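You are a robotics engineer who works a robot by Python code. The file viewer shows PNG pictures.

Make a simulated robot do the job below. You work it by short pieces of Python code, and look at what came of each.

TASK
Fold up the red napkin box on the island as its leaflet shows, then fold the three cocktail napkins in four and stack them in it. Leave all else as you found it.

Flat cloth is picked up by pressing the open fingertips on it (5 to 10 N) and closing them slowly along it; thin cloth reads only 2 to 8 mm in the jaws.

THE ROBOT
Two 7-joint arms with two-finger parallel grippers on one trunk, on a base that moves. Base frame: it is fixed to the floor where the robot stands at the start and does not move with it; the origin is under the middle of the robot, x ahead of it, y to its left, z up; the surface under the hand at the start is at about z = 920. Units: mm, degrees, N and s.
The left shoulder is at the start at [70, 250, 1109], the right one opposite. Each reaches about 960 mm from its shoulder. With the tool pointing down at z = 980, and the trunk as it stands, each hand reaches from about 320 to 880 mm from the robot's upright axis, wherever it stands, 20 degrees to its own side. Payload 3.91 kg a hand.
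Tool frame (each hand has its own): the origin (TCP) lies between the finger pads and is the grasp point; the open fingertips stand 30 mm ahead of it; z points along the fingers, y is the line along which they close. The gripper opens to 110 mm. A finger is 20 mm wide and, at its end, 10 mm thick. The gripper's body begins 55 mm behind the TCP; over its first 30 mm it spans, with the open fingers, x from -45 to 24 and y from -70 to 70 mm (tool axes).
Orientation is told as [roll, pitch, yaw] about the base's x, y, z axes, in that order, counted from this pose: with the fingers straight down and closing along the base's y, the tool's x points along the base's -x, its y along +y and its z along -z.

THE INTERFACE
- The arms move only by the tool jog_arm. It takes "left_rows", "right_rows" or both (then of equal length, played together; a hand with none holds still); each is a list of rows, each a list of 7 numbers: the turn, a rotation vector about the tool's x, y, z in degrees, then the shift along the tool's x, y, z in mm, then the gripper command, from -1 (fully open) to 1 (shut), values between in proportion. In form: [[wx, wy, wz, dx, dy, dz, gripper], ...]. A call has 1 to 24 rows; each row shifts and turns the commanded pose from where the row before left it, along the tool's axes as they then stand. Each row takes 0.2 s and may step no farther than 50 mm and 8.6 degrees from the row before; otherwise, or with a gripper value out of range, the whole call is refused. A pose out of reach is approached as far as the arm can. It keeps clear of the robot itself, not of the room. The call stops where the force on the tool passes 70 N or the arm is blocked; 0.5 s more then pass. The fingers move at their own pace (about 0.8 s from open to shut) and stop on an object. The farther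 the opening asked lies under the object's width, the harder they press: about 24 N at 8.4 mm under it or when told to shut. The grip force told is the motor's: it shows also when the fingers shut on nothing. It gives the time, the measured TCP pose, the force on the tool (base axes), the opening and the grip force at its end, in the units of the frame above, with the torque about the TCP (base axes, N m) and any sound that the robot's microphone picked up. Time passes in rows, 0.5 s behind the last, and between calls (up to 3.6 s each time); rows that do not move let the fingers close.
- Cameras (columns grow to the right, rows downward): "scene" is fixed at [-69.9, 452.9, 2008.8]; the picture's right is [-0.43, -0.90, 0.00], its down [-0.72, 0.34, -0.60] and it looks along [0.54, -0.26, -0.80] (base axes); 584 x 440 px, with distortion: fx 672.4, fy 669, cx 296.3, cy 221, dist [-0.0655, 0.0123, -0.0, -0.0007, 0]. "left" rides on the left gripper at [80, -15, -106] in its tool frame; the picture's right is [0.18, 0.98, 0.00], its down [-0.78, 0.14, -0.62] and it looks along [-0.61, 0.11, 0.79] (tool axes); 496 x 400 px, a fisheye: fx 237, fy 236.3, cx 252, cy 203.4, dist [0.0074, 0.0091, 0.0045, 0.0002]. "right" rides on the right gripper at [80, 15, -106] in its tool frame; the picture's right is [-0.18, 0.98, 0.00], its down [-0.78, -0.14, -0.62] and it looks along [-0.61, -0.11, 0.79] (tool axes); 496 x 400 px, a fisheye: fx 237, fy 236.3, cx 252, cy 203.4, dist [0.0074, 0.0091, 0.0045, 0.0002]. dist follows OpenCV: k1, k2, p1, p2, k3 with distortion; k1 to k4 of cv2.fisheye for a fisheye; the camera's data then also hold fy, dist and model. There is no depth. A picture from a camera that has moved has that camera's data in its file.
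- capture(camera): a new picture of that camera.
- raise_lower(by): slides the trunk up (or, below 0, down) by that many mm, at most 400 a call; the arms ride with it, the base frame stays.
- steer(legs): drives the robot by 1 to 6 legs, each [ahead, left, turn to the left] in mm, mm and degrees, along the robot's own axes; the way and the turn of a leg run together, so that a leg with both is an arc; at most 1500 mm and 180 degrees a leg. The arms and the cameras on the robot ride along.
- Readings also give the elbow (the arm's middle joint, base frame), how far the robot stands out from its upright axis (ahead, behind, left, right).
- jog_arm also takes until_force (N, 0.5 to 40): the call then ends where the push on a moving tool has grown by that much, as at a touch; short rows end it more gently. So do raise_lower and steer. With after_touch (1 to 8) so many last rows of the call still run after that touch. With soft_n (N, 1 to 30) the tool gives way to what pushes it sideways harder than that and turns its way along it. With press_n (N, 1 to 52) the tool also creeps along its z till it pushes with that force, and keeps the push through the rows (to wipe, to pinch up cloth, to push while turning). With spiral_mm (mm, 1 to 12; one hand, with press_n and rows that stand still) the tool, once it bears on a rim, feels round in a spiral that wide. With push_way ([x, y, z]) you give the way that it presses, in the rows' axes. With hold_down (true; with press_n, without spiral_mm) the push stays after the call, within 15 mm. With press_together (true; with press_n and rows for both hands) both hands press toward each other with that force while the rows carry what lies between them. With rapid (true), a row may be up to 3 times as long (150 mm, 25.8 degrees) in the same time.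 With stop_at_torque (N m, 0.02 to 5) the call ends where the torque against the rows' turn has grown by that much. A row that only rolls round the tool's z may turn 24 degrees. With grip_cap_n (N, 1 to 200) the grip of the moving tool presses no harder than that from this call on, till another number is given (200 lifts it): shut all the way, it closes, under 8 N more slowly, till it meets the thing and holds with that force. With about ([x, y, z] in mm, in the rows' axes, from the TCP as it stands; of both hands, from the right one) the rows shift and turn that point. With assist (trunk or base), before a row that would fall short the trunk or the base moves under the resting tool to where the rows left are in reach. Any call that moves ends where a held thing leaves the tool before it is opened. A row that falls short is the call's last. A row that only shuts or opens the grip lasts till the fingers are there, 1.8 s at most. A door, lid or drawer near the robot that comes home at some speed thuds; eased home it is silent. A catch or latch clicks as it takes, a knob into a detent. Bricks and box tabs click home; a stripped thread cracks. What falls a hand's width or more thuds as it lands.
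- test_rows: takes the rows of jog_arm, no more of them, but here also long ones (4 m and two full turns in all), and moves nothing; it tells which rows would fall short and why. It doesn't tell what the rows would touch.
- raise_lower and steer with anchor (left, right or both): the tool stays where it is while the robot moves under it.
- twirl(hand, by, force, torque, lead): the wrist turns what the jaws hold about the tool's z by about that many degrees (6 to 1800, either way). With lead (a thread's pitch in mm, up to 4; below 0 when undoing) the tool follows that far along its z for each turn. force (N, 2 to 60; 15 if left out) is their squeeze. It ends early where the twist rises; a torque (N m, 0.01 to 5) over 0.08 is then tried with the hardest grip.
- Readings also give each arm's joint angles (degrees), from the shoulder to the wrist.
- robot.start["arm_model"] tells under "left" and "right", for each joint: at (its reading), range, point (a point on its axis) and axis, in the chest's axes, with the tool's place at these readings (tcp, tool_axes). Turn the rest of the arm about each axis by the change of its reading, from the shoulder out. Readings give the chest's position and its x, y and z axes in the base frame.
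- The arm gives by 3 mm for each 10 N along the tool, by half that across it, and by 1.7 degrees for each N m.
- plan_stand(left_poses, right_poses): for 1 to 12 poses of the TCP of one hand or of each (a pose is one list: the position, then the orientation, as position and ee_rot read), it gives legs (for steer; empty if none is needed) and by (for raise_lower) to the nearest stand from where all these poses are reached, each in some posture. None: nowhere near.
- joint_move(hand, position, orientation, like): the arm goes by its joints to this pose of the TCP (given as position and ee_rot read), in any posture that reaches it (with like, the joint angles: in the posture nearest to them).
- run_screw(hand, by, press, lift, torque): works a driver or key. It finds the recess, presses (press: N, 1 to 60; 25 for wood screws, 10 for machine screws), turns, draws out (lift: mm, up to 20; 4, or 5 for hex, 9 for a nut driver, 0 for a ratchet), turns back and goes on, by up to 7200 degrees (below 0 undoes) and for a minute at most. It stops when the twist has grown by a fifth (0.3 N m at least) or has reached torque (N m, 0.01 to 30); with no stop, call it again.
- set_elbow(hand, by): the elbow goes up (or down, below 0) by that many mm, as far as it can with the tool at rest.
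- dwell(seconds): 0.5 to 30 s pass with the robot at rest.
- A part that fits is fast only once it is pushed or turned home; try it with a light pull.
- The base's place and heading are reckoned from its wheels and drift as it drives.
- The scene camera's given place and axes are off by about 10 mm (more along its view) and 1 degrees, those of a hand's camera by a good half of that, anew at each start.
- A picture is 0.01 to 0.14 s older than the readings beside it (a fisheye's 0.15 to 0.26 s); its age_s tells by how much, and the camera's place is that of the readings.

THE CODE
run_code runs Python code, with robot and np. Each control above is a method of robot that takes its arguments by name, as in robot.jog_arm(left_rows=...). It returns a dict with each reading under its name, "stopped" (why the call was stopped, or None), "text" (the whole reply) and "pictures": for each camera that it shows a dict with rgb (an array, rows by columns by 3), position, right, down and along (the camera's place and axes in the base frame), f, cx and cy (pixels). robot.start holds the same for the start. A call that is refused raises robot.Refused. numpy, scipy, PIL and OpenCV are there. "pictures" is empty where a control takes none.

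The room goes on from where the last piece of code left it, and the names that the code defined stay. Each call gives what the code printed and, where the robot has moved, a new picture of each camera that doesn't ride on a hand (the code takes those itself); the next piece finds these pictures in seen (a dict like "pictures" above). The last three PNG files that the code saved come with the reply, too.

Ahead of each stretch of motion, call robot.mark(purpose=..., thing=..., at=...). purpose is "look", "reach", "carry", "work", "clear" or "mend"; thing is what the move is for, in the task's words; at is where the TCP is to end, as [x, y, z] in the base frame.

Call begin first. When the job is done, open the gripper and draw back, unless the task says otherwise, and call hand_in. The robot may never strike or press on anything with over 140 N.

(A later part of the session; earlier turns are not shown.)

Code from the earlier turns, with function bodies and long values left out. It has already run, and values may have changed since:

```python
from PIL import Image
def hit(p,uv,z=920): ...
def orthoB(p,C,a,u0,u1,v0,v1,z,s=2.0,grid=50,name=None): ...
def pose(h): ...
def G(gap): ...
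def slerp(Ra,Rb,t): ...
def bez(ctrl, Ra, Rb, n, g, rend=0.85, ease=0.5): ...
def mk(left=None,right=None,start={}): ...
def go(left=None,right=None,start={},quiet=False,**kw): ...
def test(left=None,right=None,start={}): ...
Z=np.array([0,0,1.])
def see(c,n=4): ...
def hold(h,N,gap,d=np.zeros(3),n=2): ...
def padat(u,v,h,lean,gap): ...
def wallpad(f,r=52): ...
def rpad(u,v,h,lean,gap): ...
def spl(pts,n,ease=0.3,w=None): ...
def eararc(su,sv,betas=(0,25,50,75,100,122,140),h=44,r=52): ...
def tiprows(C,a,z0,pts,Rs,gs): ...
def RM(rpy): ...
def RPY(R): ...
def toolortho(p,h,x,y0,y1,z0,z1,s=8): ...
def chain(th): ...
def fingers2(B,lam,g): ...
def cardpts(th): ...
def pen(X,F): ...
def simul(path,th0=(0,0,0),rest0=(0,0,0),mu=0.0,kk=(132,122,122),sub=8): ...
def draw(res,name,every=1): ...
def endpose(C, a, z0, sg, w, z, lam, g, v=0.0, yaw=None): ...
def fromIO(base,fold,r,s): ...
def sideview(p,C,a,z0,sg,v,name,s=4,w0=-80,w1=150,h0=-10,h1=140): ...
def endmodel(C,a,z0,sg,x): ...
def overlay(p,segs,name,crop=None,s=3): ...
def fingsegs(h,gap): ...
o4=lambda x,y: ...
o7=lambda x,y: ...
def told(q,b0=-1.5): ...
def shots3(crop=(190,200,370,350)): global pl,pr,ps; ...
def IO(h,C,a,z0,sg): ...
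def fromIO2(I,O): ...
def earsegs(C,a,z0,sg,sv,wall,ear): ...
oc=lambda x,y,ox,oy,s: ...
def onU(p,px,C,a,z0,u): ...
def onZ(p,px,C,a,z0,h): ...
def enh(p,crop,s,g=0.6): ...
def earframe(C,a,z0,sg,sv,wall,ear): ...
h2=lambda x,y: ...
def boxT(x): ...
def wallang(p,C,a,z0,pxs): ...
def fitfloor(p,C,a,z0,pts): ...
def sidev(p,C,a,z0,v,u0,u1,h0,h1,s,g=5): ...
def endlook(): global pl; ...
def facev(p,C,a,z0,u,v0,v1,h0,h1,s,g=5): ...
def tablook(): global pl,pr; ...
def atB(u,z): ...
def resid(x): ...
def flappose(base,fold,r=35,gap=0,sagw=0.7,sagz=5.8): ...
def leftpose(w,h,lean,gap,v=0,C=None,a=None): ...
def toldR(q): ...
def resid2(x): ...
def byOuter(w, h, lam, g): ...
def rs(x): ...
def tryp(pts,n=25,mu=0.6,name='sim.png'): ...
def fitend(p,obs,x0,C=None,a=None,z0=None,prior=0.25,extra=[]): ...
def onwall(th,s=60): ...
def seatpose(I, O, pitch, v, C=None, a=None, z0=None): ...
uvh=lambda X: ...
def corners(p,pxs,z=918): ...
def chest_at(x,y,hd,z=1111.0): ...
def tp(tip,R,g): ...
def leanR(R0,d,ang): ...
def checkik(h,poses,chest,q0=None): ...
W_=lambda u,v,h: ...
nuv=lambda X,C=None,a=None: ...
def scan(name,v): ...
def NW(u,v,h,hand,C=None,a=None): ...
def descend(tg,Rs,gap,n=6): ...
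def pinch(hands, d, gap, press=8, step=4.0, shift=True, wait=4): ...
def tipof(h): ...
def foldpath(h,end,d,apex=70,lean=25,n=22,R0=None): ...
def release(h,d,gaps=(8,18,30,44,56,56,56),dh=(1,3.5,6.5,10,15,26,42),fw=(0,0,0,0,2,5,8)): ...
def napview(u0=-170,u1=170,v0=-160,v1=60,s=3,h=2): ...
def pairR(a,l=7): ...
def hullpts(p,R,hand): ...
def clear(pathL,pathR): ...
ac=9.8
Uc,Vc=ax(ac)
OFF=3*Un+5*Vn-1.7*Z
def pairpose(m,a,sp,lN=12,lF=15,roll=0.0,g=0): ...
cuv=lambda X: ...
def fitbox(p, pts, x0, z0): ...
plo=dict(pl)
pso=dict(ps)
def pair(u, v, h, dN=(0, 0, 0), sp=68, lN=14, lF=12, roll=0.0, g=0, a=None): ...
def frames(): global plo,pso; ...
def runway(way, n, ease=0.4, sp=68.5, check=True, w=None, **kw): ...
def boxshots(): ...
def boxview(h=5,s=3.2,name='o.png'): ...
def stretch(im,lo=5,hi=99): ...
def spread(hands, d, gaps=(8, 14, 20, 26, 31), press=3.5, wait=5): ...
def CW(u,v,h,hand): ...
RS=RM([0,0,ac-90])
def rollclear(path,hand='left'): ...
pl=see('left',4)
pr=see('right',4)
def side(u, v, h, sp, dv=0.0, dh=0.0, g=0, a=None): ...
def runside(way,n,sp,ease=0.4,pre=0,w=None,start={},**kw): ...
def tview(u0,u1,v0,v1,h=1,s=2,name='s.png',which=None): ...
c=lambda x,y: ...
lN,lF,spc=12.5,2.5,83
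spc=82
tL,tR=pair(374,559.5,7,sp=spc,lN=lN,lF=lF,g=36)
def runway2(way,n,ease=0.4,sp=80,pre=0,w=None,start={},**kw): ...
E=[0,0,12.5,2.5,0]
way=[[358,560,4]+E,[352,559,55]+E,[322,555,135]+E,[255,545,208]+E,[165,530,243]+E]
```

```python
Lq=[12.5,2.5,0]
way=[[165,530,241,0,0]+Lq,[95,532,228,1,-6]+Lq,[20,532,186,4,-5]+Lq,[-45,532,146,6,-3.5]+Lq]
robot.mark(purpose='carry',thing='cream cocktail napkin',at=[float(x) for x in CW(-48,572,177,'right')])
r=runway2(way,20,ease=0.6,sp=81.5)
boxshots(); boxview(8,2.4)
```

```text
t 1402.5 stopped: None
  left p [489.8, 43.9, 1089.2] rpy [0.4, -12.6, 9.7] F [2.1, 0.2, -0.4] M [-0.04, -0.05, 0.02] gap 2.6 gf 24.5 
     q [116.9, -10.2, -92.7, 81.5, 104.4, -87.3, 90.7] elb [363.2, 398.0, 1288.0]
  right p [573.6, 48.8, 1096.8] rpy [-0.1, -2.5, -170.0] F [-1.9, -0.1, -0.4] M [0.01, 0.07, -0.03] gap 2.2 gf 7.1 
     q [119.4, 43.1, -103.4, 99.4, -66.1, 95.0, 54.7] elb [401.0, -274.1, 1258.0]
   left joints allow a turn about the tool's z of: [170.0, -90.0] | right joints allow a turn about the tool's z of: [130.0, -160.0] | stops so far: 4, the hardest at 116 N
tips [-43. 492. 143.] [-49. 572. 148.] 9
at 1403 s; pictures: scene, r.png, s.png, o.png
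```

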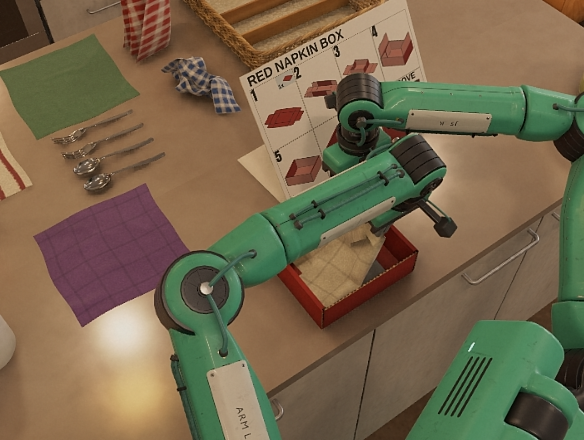

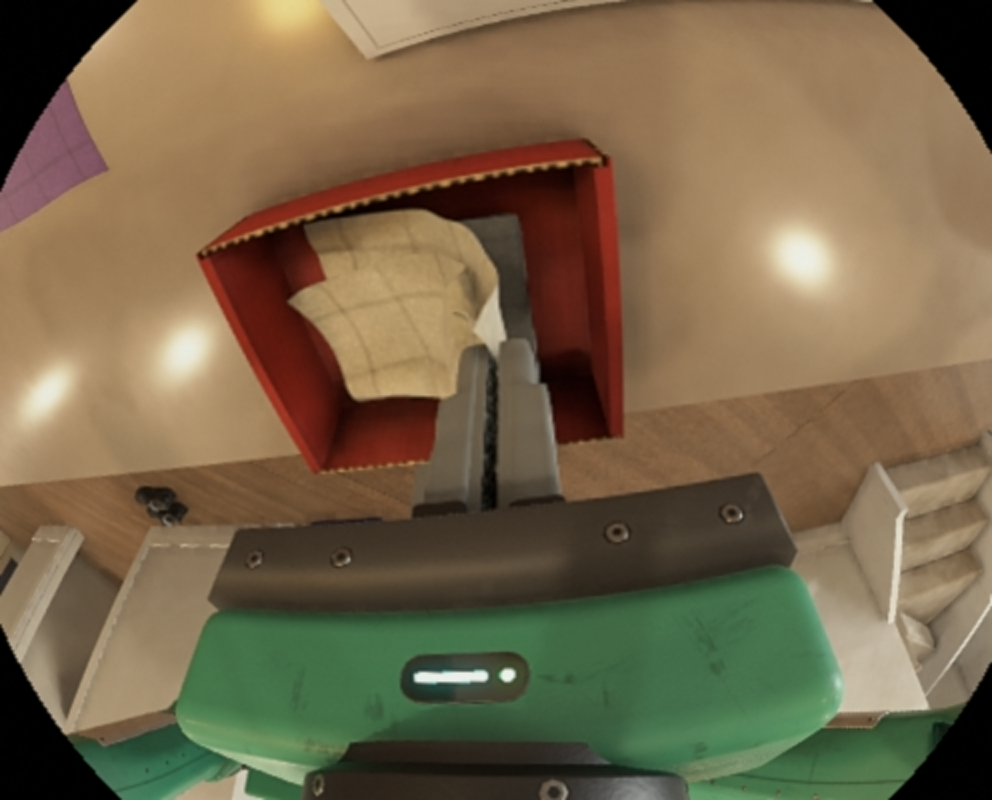

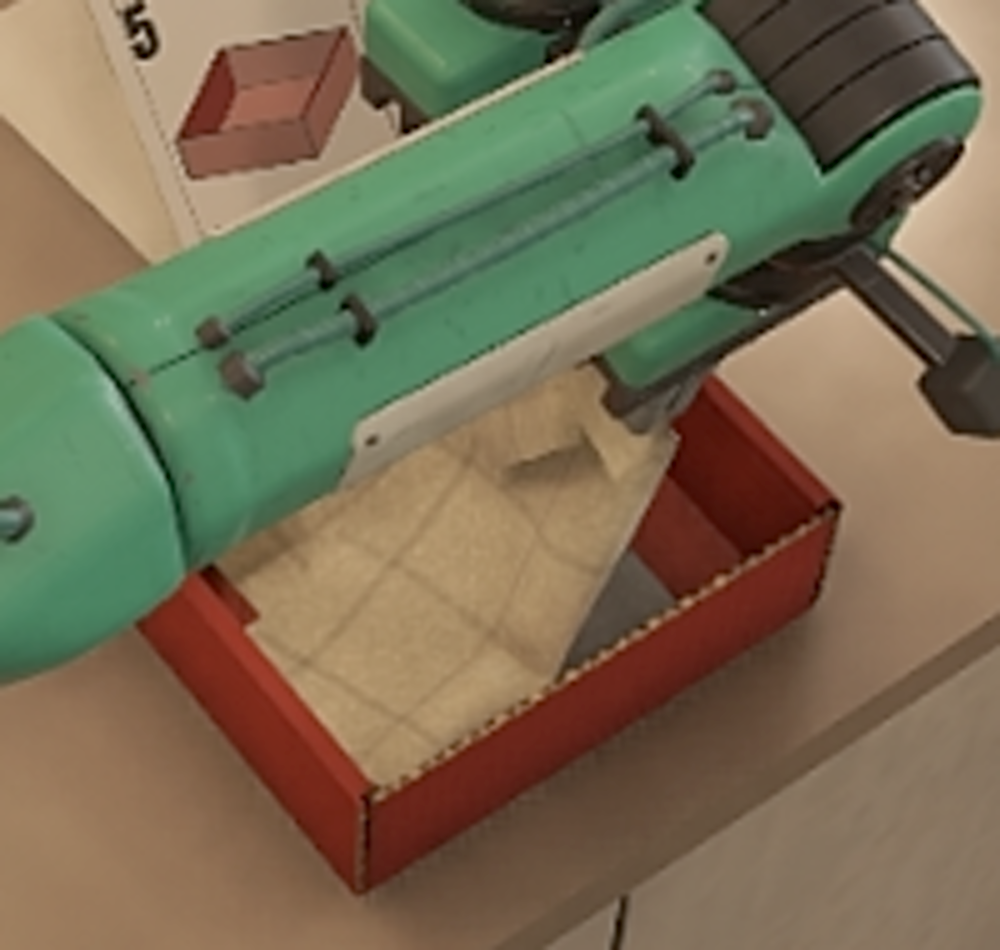

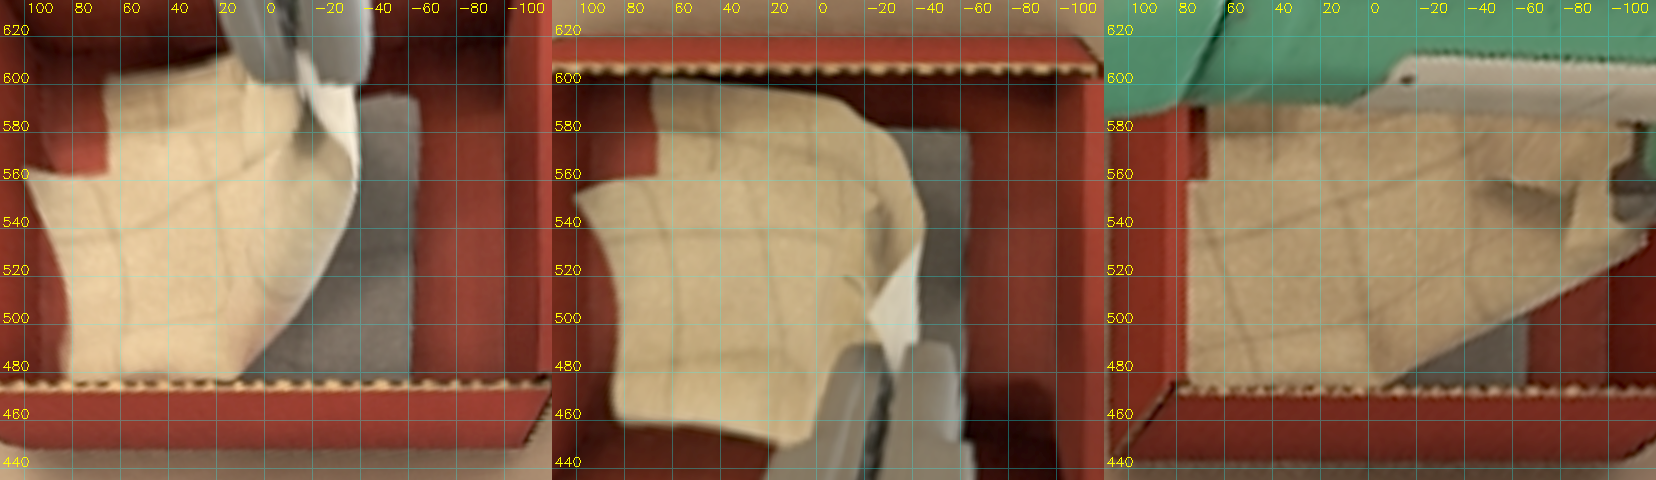

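```python
pl=see('left',8);pr=see('right',8);ps=see('scene',10);frames()
Image.fromarray(enh(pl,(200,60,390,220),6,0.9)).save('l.png'); Image.fromarray(enh(pr,(130,90,290,220),7,0.9)).save('r.png')
Image.fromarray(enh(ps,(285,205,405,320),9,0.9)).save('s.png')
```

```text
at 1403 s; pictures: l.png, r.png, s.png
```

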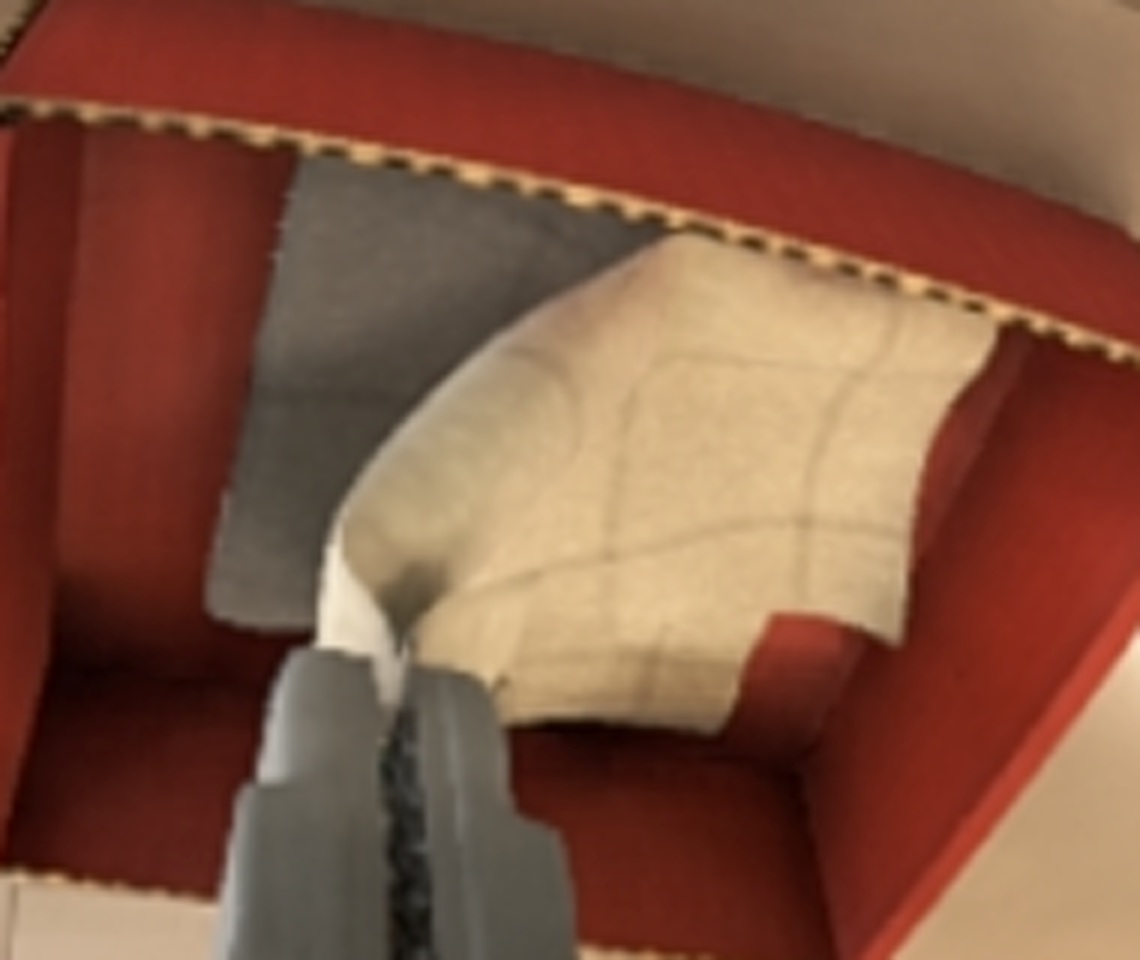

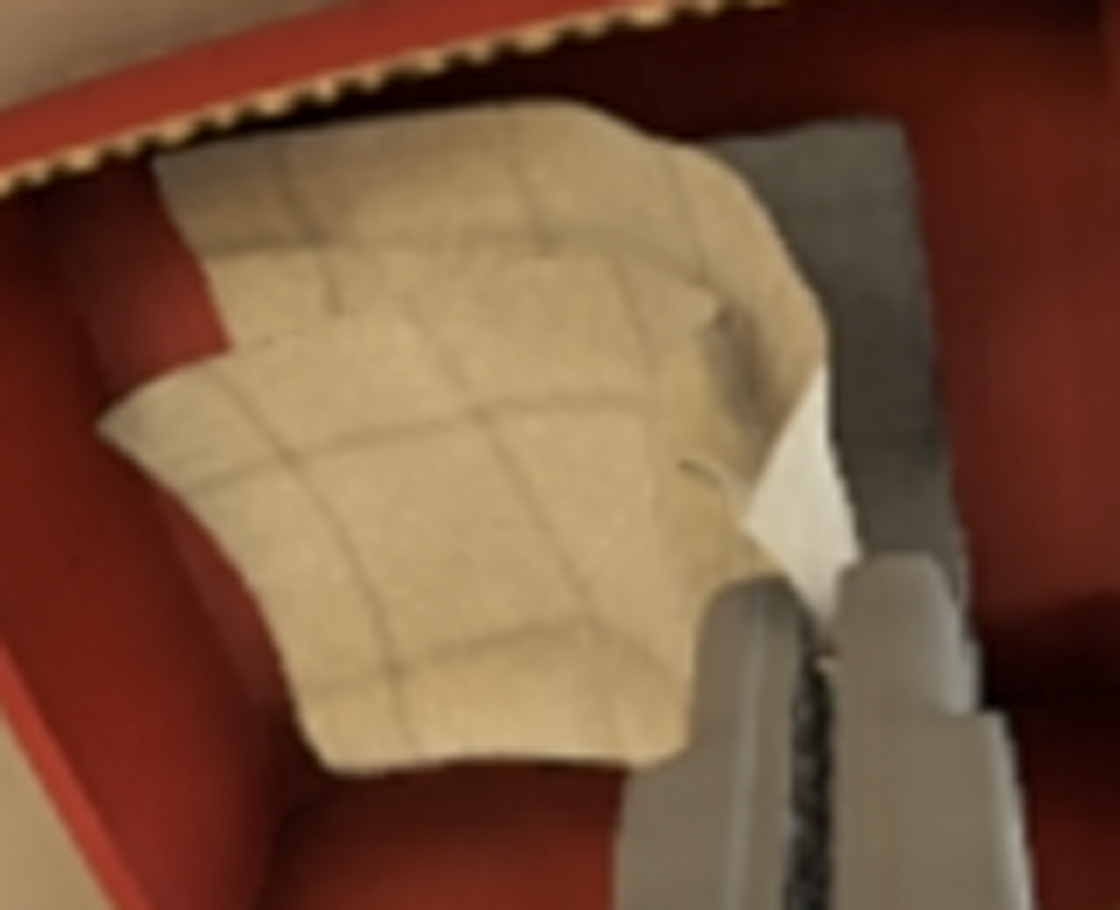

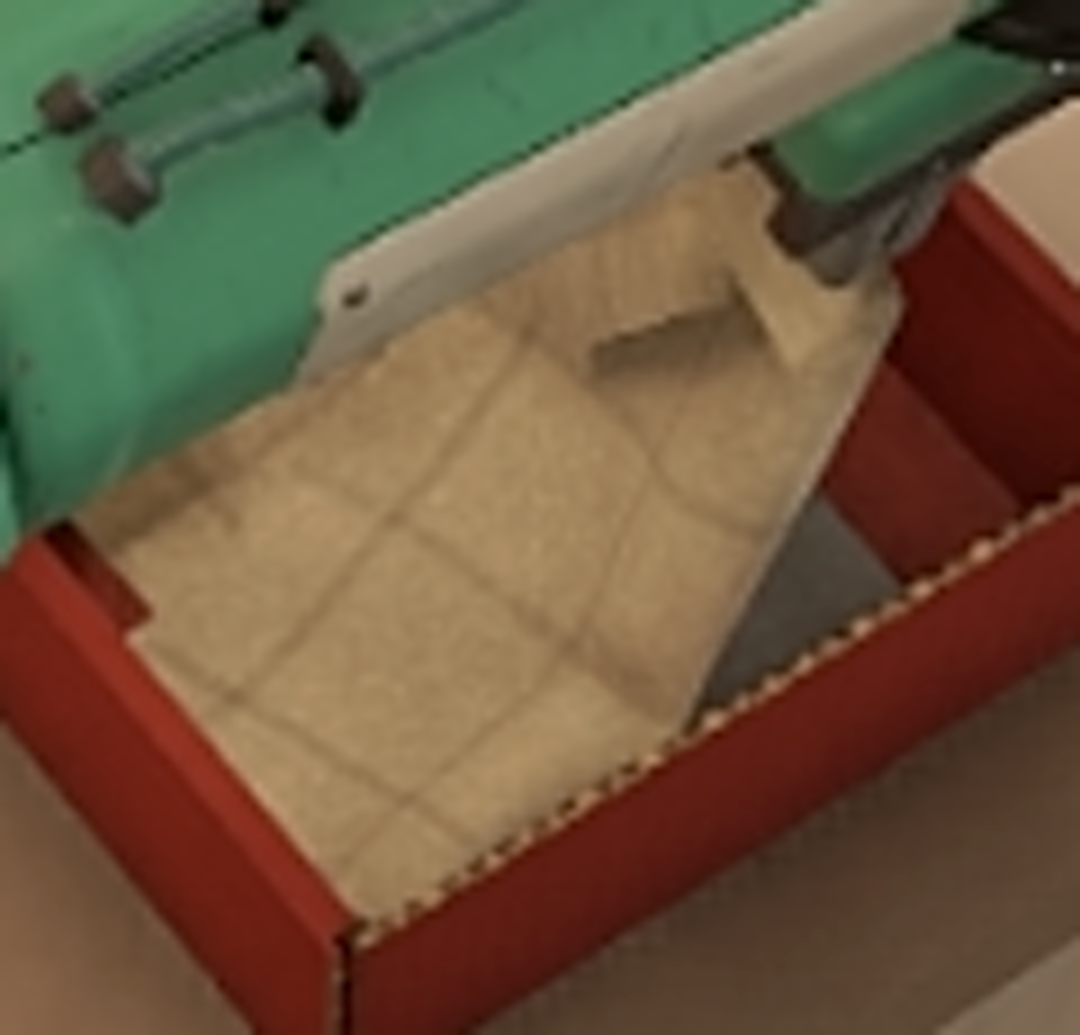

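```python
way=[[-46,532,146,6,-3.5]+Lq,[5,535,228,2,-1]+Lq,[72,545,302,0,0]+Lq,[140,555,300,0,0]+Lq,[172,560,258,0,0]+Lq]
robot.mark(purpose='mend',thing='cream cocktail napkin',at=[float(x) for x in CW(380,600,34,'right')])
r=runway2(way,20,ease=0.6,sp=81)
shots3((190,170,400,350)); frames()
```

```text
t 1407.7 stopped: None
  left p [480.5, 261.6, 1205.4] rpy [0.0, -12.4, 9.8] F [1.0, -0.1, -0.7] M [0.02, 0.02, 0.03] gap 2.6 gf 24.2 
     q [122.6, 18.9, -86.3, 96.6, 110.2, -97.6, 79.3] elb [302.8, 592.0, 1320.0]
  right p [564.4, 274.4, 1205.8] rpy [0.3, -2.4, -170.5] F [-0.3, -0.5, 0.0] M [0.05, 0.08, -0.02] gap 2.2 gf 7.1 
     q [123.6, 10.6, -98.3, 70.7, -56.5, 100.6, 61.2] elb [428.2, -61.2, 1328.1]
   left joints allow a turn about the tool's z of: [160.0, -100.0] | right joints allow a turn about the tool's z of: [130.0, -170.0] | stops so far: 4, the hardest at 116 N
tips [173. 519. 259.] [174. 602. 257.] 9
at 1408 s; pictures: scene, l.png, r.png, s.png
```

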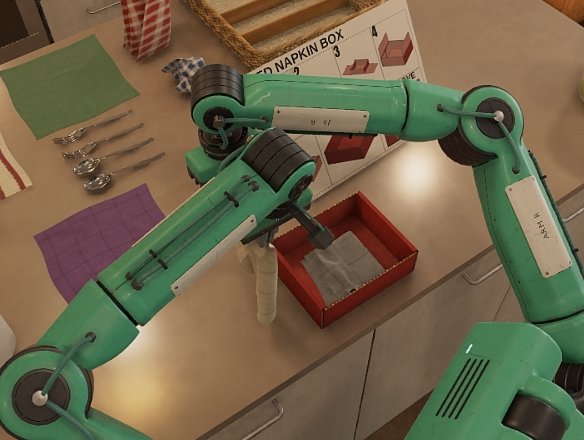

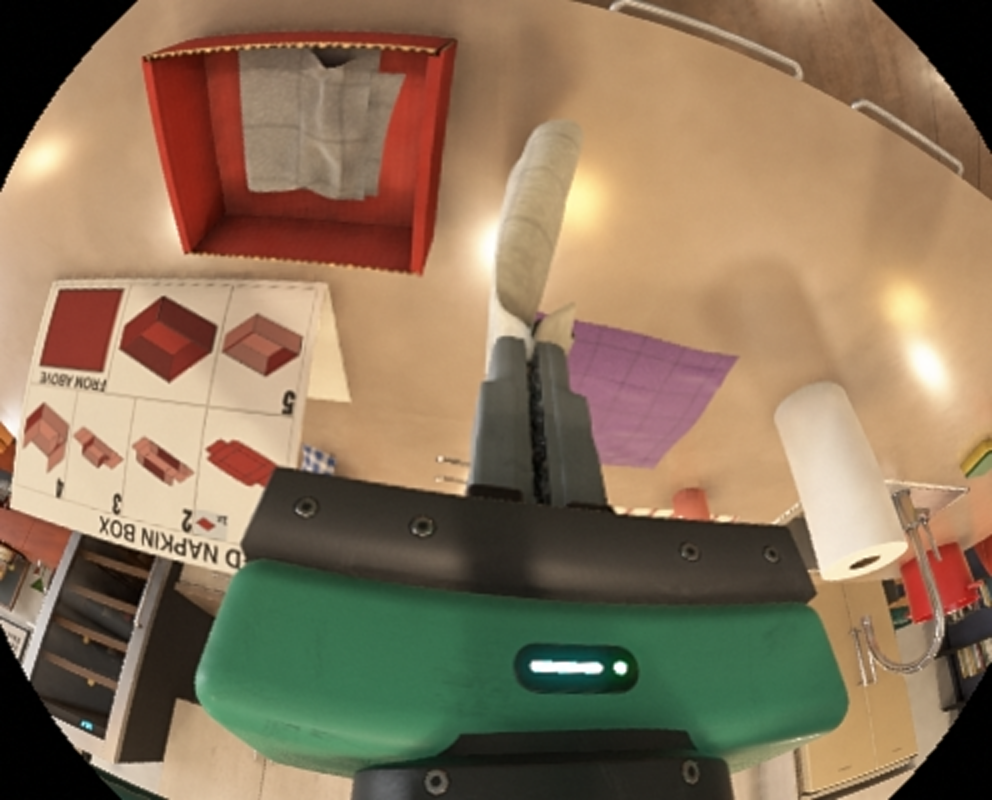

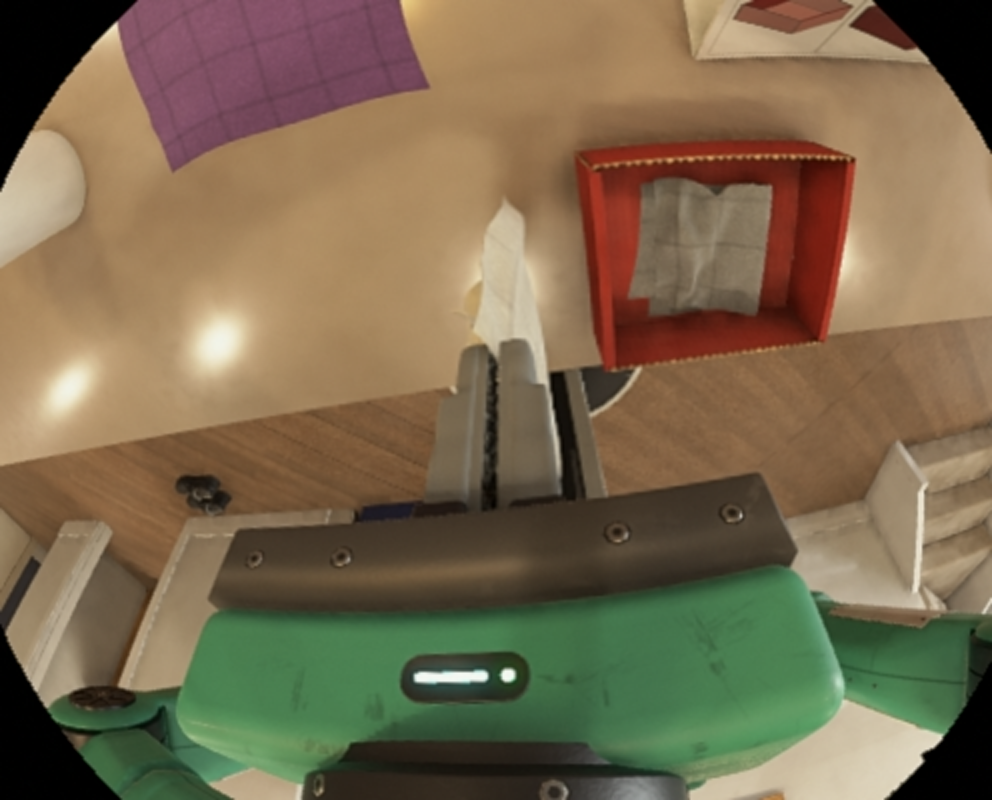

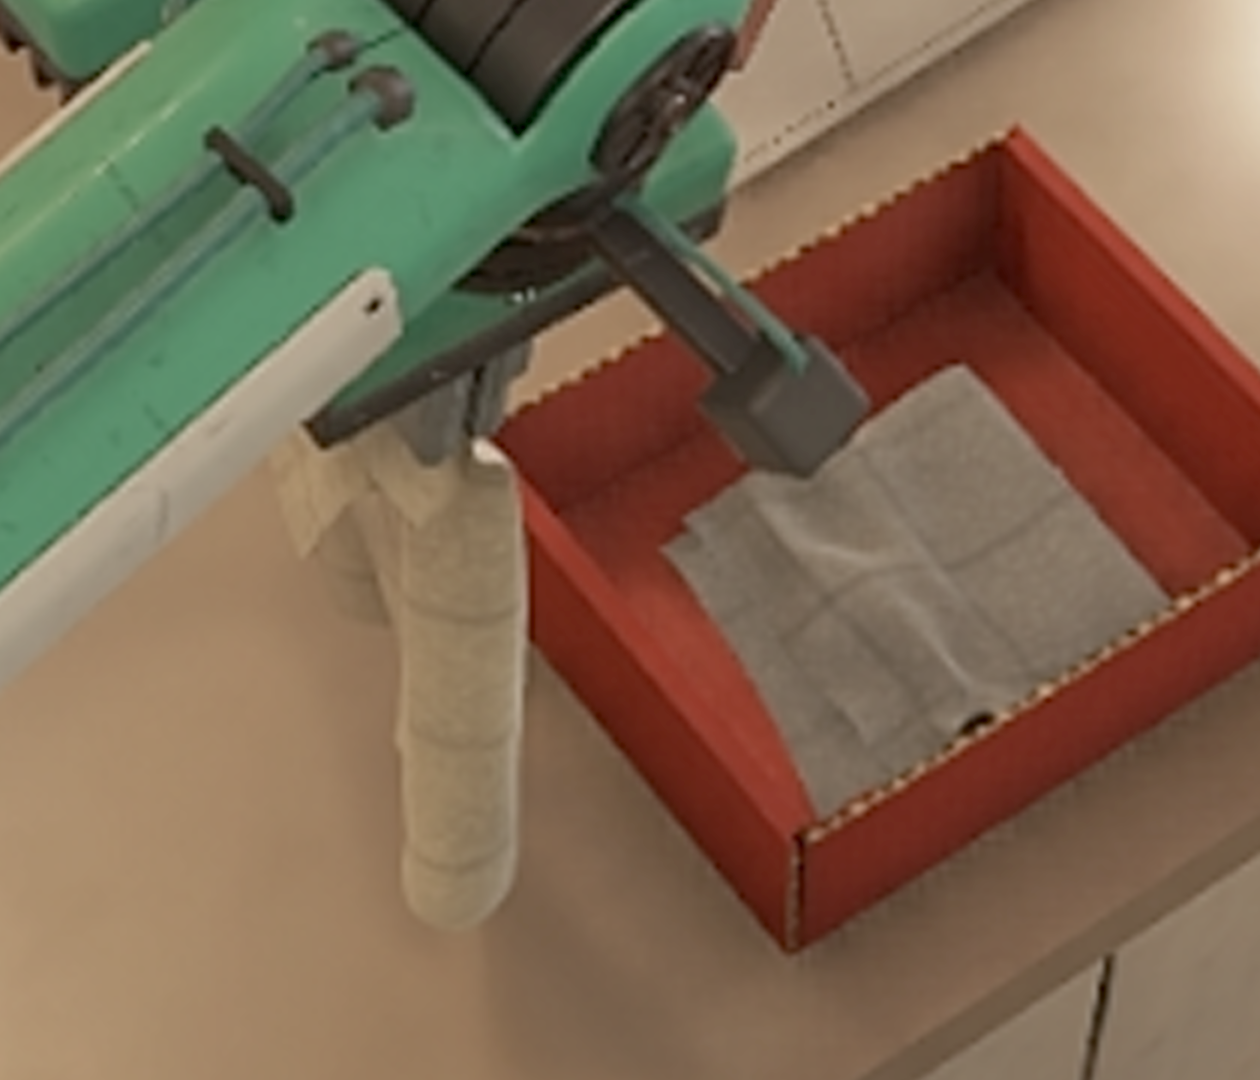

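```python
way=[[173,560,257,0,0]+Lq,[198,561,205,0,0]+Lq,[243,562,158,0,0]+Lq,[314,562,88,0,0]+Lq,[364,562,32,0,0]+Lq,[383,562,8,0,0]+Lq]
r=runway2(way,22,ease=0.5,sp=81)
shots3((170,200,370,360)); frames(); tview(130,450,450,670,h=2,s=1.7,name='s.png')
```

```text
t 1414.0 stopped: None
  left p [445.7, 469.4, 954.3] rpy [0.2, -12.4, 9.8] F [0.0, 0.0, 0.3] M [-0.02, 0.01, 0.03] gap 2.6 gf 24.3 
     q [104.4, 52.0, -101.7, 123.6, 85.1, -81.0, 71.6] elb [202.1, 770.0, 1171.9]
  right p [528.6, 480.5, 957.5] rpy [-0.1, -2.4, -170.0] F [0.4, -0.1, 0.1] M [0.02, 0.05, -0.02] gap 2.2 gf 6.9 
     q [103.8, -15.9, -106.5, 55.0, -65.2, 82.3, 67.0] elb [434.0, 125.0, 1196.8]
   left joints allow a turn about the tool's z of: [160.0, -100.0] | right joints allow a turn about the tool's z of: [110.0, -160.0] | stops so far: 4, the hardest at 116 N
tips [384. 520.   8.] [384. 601.   9.] 10
at 1414 s; pictures: scene, l.png, r.png, s.png
```

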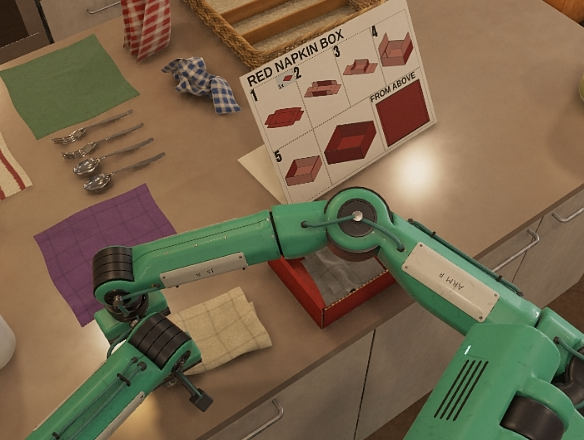

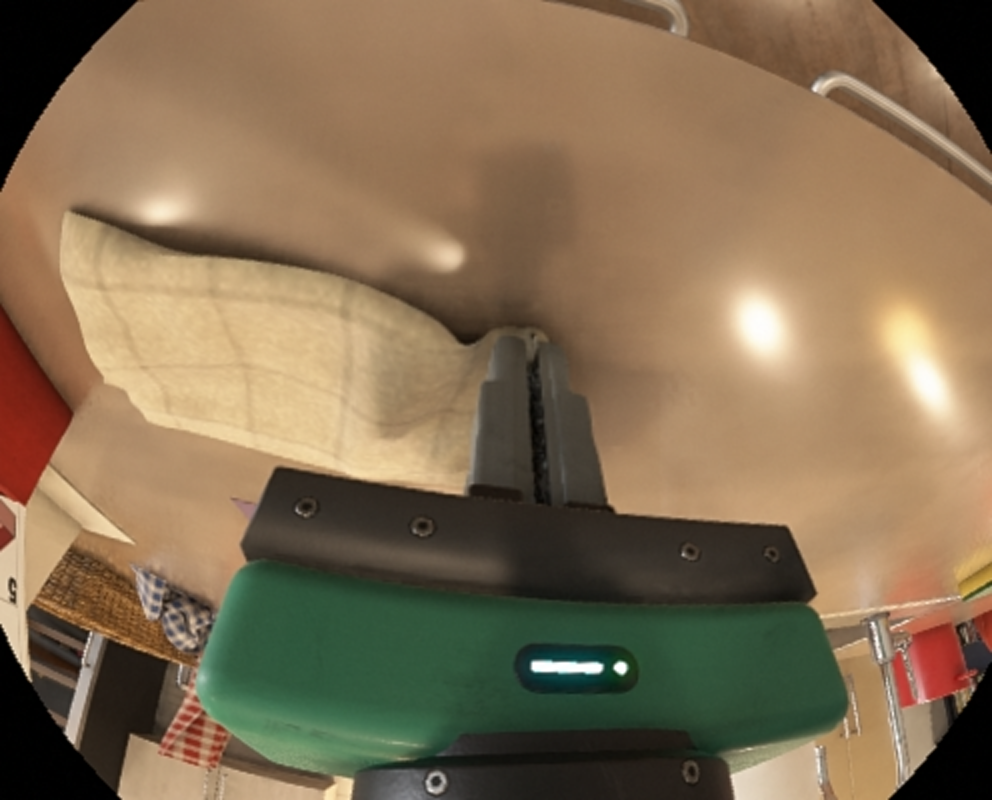

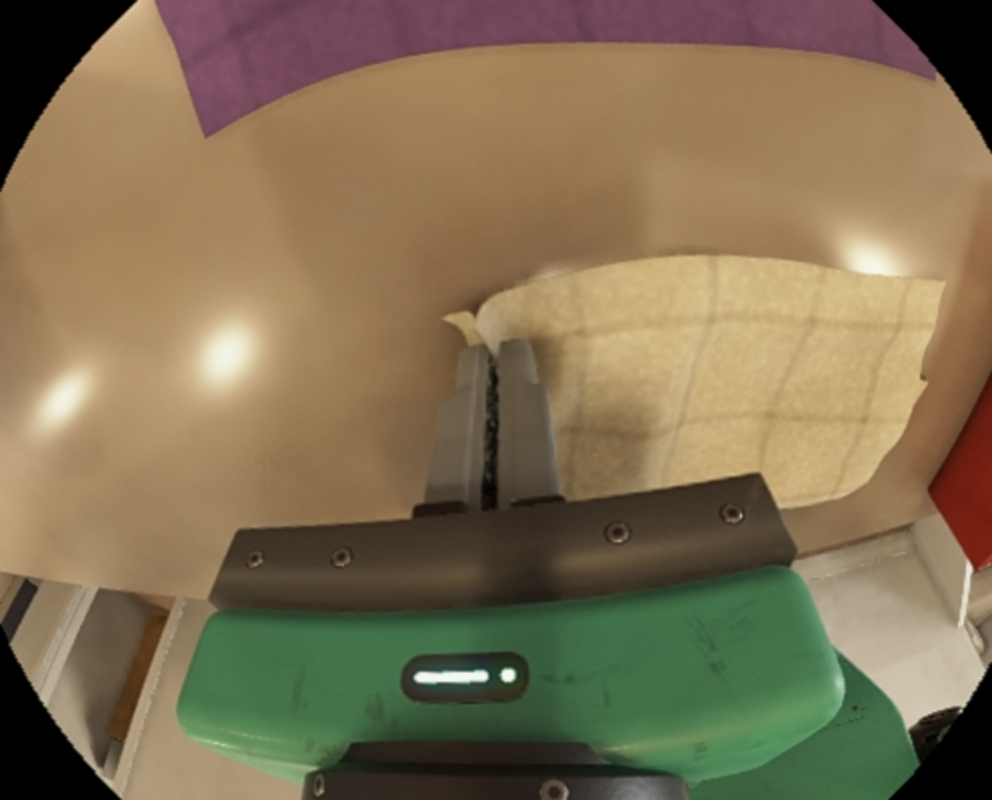

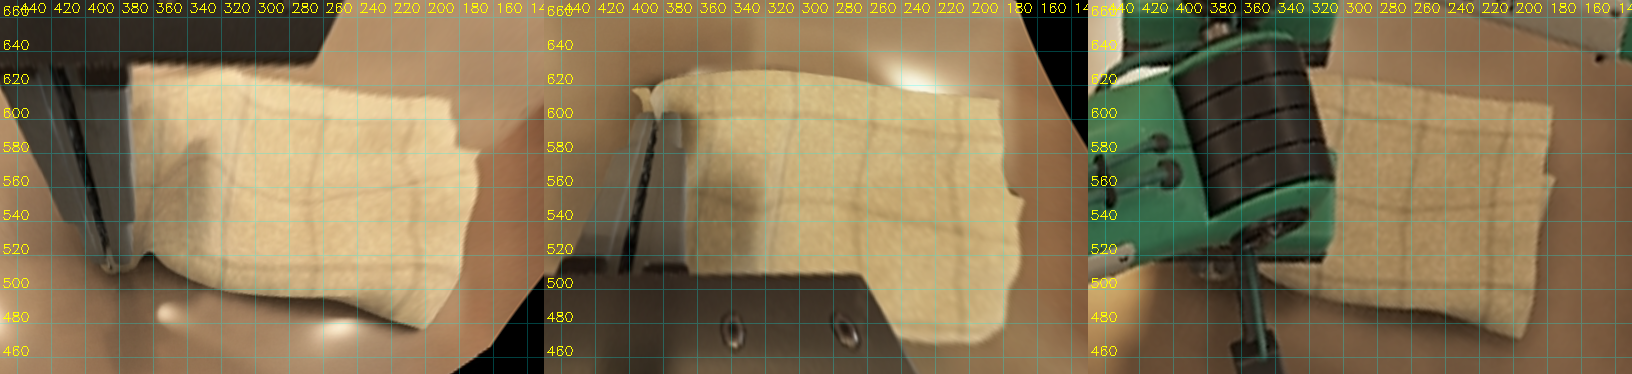

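```python
way=[[384,561,9,0,0]+Lq,[392,561,24,0,0]+Lq,[382,561,18,0,0]+Lq,[368,561,8,0,0]+Lq]
r=runway2(way,8,ease=0.4,sp=81)
pl=see('left',6);pr=see('right',6);frames()
Image.fromarray(enh(pl,(170,120,340,240),6,0.9)).save('l.png'); Image.fromarray(enh(pr,(170,110,340,240),6,0.9)).save('r.png')
```

```text
t 1416.0 stopped: None
  left p [448.7, 453.4, 954.0] rpy [-0.1, -12.8, 9.8] F [0.1, 0.4, 0.6] M [-0.02, -0.05, 0.02] gap 2.6 gf 24.1 
     q [104.9, 49.8, -102.1, 123.6, 85.0, -80.3, 73.8] elb [214.1, 760.9, 1177.1]
  right p [531.2, 464.2, 957.4] rpy [0.0, -2.4, -170.4] F [-0.1, 0.1, 0.5] M [-0.01, 0.05, -0.02] gap 2.2 gf 7.4 
     q [104.3, -13.3, -106.5, 58.6, -65.4, 81.8, 68.2] elb [441.0, 108.0, 1200.0]
   left joints allow a turn about the tool's z of: [160.0, -100.0] | right joints allow a turn about the tool's z of: [110.0, -170.0] | stops so far: 4, the hardest at 116 N
tips [367. 521.   7.] [367. 601.   8.] 10
at 1416 s; pictures: scene, l.png, r.png
```

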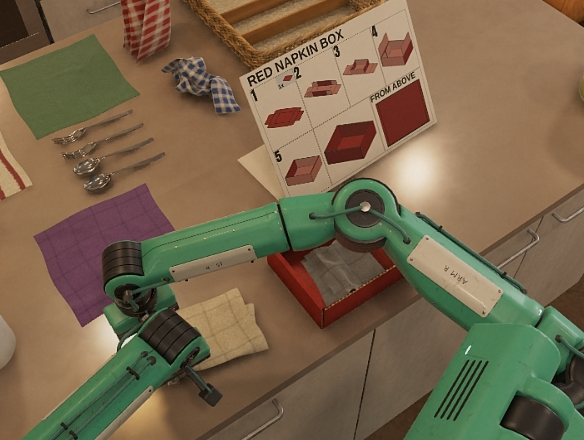

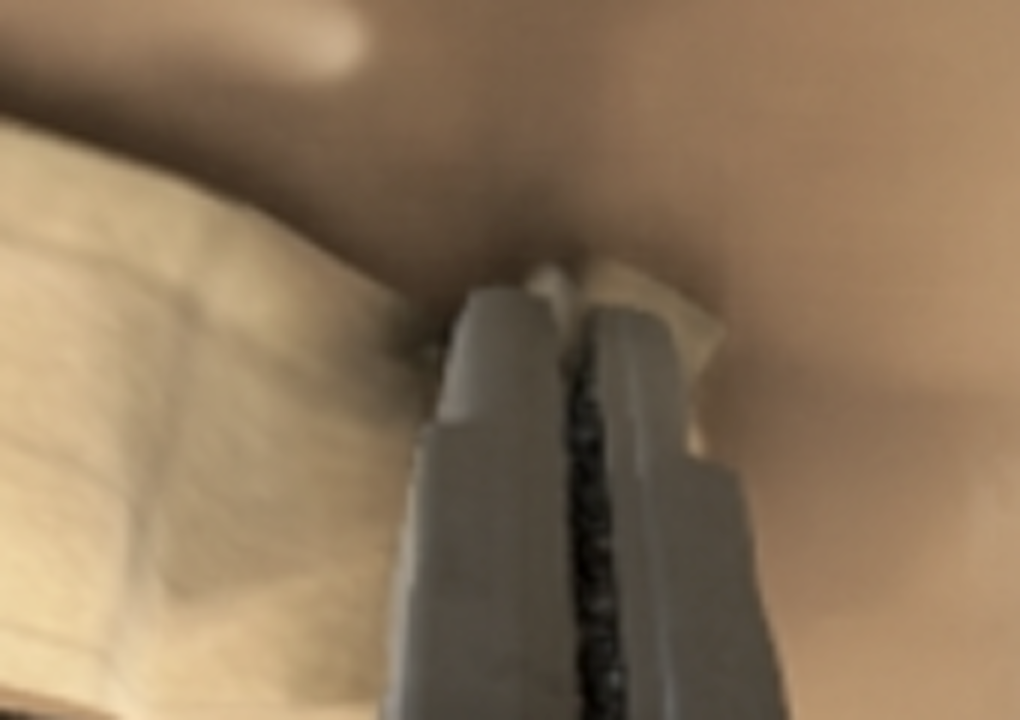

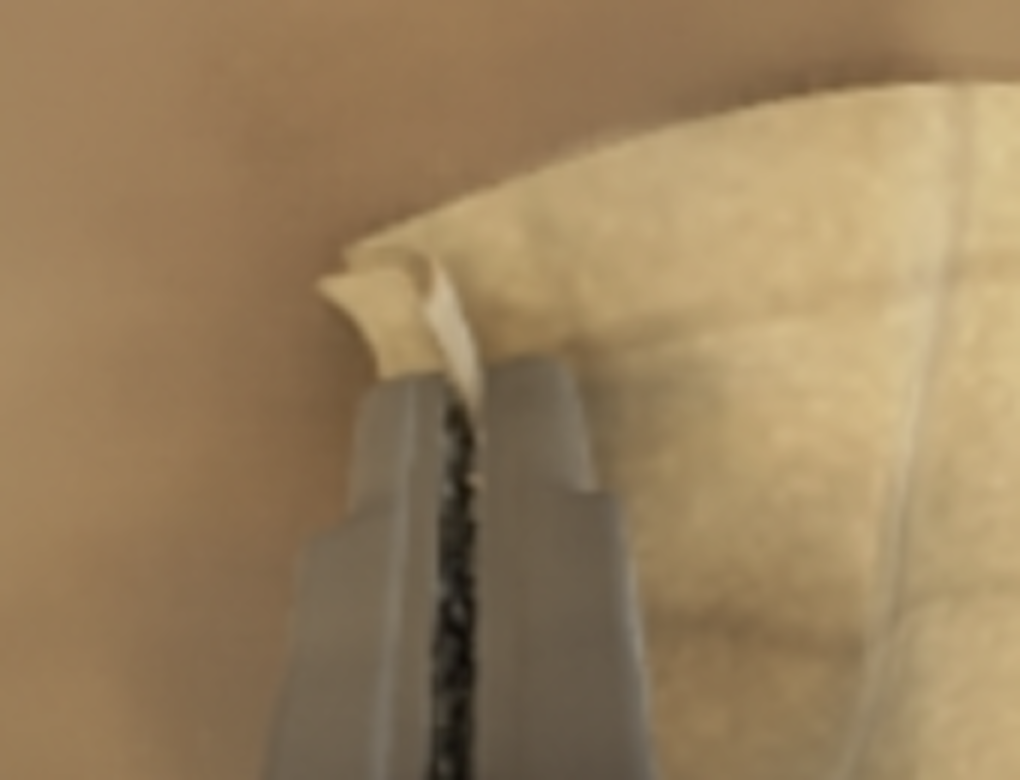

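```python
robot.mark(purpose='mend',thing='cream cocktail napkin',at=[float(x) for x in CW(382,601,31,'right')])
r=spread(['left','right'],Uc,gaps=(8,13,18,23,28,32),press=5,wait=5)
pL0,RL0=pose('left'); pR0,RR0=pose('right')
pathL=[(pL0-RL0[:,2]*d,RL0,G(32)) for d in (8,22,38)]; pathR=[(pR0-RR0[:,2]*d,RR0,G(32)) for d in (8,22,38)]
go(pathL,pathR,quiet=True)
shots3((170,200,370,360)); frames(); tview(150,450,450,670,h=2,s=1.8,name='s.png')
print(np.round(cuv(tipof('left')-OFF)),np.round(cuv(tipof('right'))))
```

```text
t 1418.7 stopped: None
  left p [447.4, 467.2, 950.7] rpy [-0.2, -12.6, 9.7] F [0.4, -1.8, 6.2] M [0.05, 0.08, 0.04] gap 31.8 gf 0.1 
     q [104.3, 51.9, -102.2, 123.5, 84.7, -80.1, 71.6] elb [203.0, 769.0, 1170.9]
  right p [528.9, 478.2, 950.3] rpy [0.5, -2.5, -170.6] F [0.5, -1.1, 4.7] M [-0.12, 0.01, -0.03] gap 32.2 gf 0.4 
     q [103.2, -16.1, -106.9, 54.7, -65.5, 82.5, 67.5] elb [434.1, 126.0, 1192.0]
   left joints allow a turn about the tool's z of: [160.0, -100.0] | right joints allow a turn about the tool's z of: [110.0, -160.0] | stops so far: 4, the hardest at 116 N
[383. 515.  38.] [383. 603.  38.]
at 1420 s; pictures: scene, l.png, r.png, s.png
```

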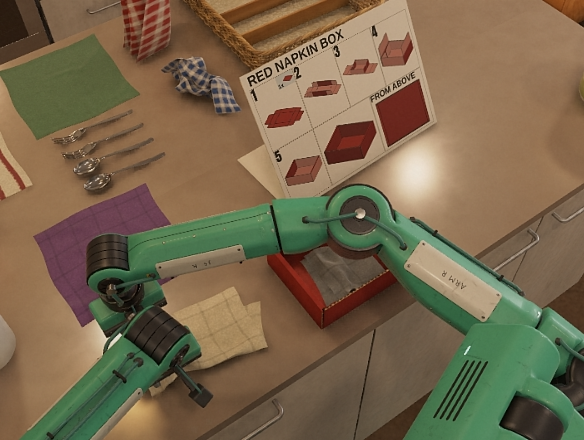

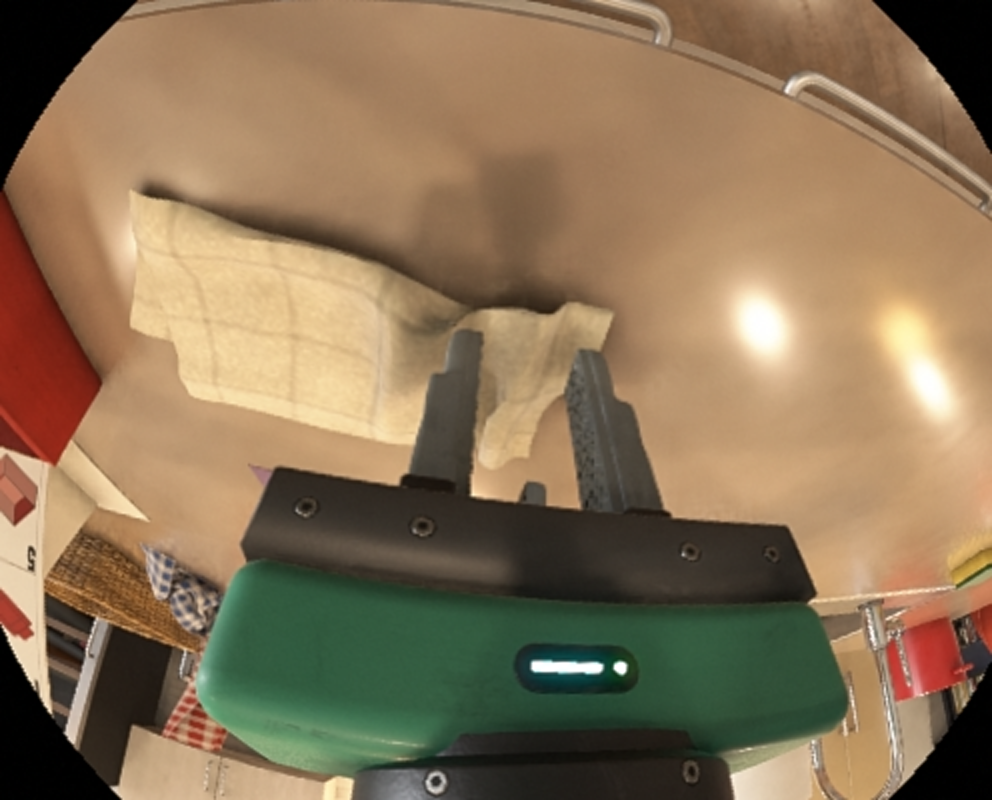

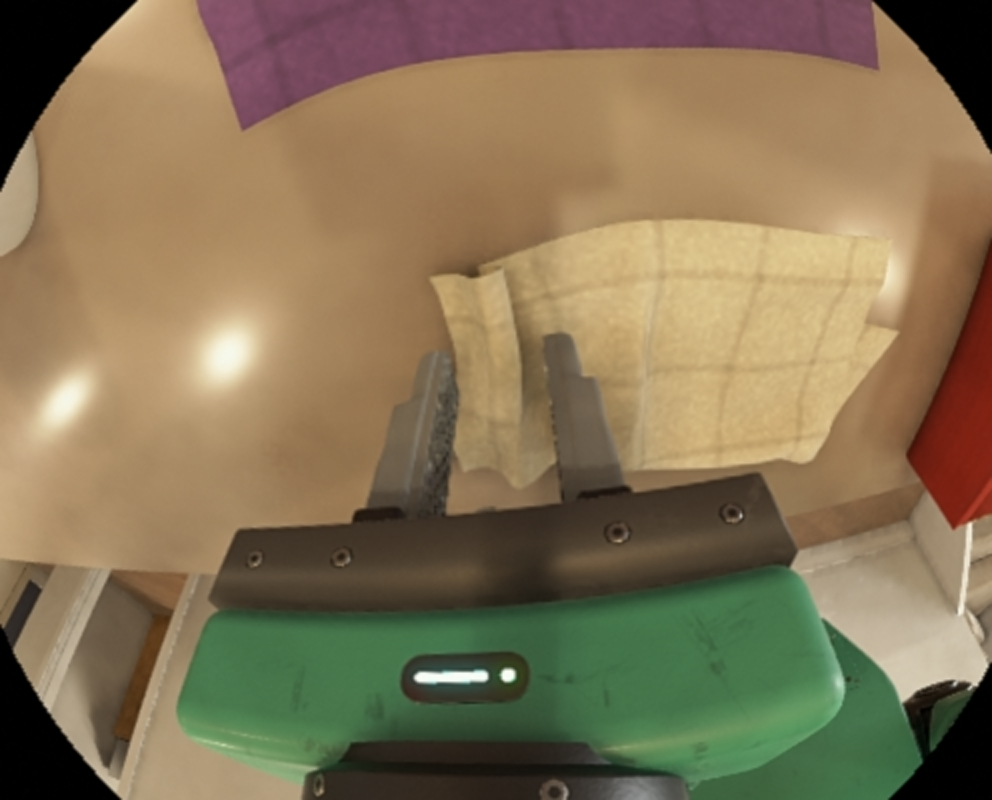

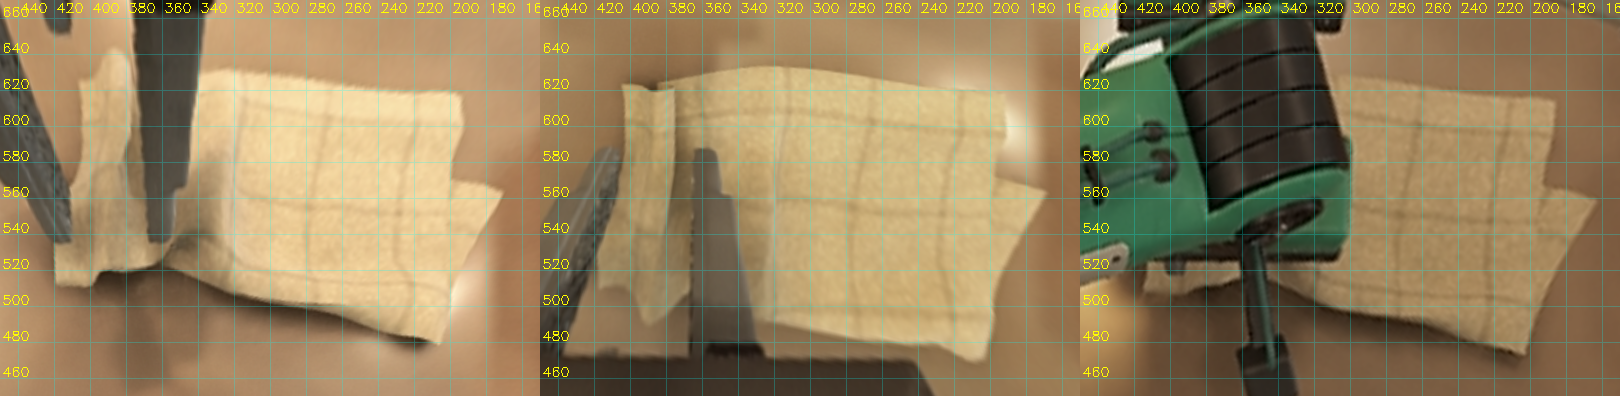

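```python
pL0,RL0=pose('left'); pR0,RR0=pose('right')
tL=tp(CW(397,598,30,'left'),RS,30); tR=tp(CW(205,593,30,'right'),RS,30)
pathR=bez([pR0,pR0+Z*18-Uc*45+Vc*35,tR[0]+Z*25+Uc*40+Vc*15,tR[0]],RR0,RS,16,G(30),rend=1.0,ease=0.4)
# right turns late, left starts late
pathR=[(p,slerp(RR0,RS,np.clip((i+1-4)/12,0,1)),g) for i,(p,R,g) in enumerate(pathR)]
pathL=[(pL0,RL0,G(30))]*4+bez([pL0,pL0+Z*10-Vc*10,tL[0]+Z*14-Vc*60,tL[0]],RL0,RS,12,G(30),rend=1.0,ease=0.4)
c_=clear(pathL,pathR); print(c_,min(rollclear(pathL))); t=test(pathL,pathR)['text']
if min(c_)>=10 and 'every row is in reach' in t:
    robot.mark(purpose='mend',thing='cream cocktail napkin',at=[float(x) for x in tR[0]-Z*28])
    go(pathL,pathR,quiet=True); shots3(); frames()
    print(np.round(cuv(tipof('left')-OFF)),np.round(cuv(tipof('right'))))
    a=orthoB(plo,np.zeros(3),ac,340,450,490,660,921,4,20); b=orthoB(pr,np.zeros(3),ac,150,260,490,660,921,4,20); c2=orthoB(pr,np.zeros(3),ac,310,420,490,660,921,4,20)
    Image.fromarray(np.hstack([a,c2,b])).save('s.png')
```

```text
[21, 25, 28, 31, 35, 27, 17, 16, 23, 25, 36, 45, 46, 40, 41, 46] 135
every row is in reach
[396. 597.  31.] [204. 593.  30.]
at 1424 s; pictures: scene, l.png, r.png, s.png
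```

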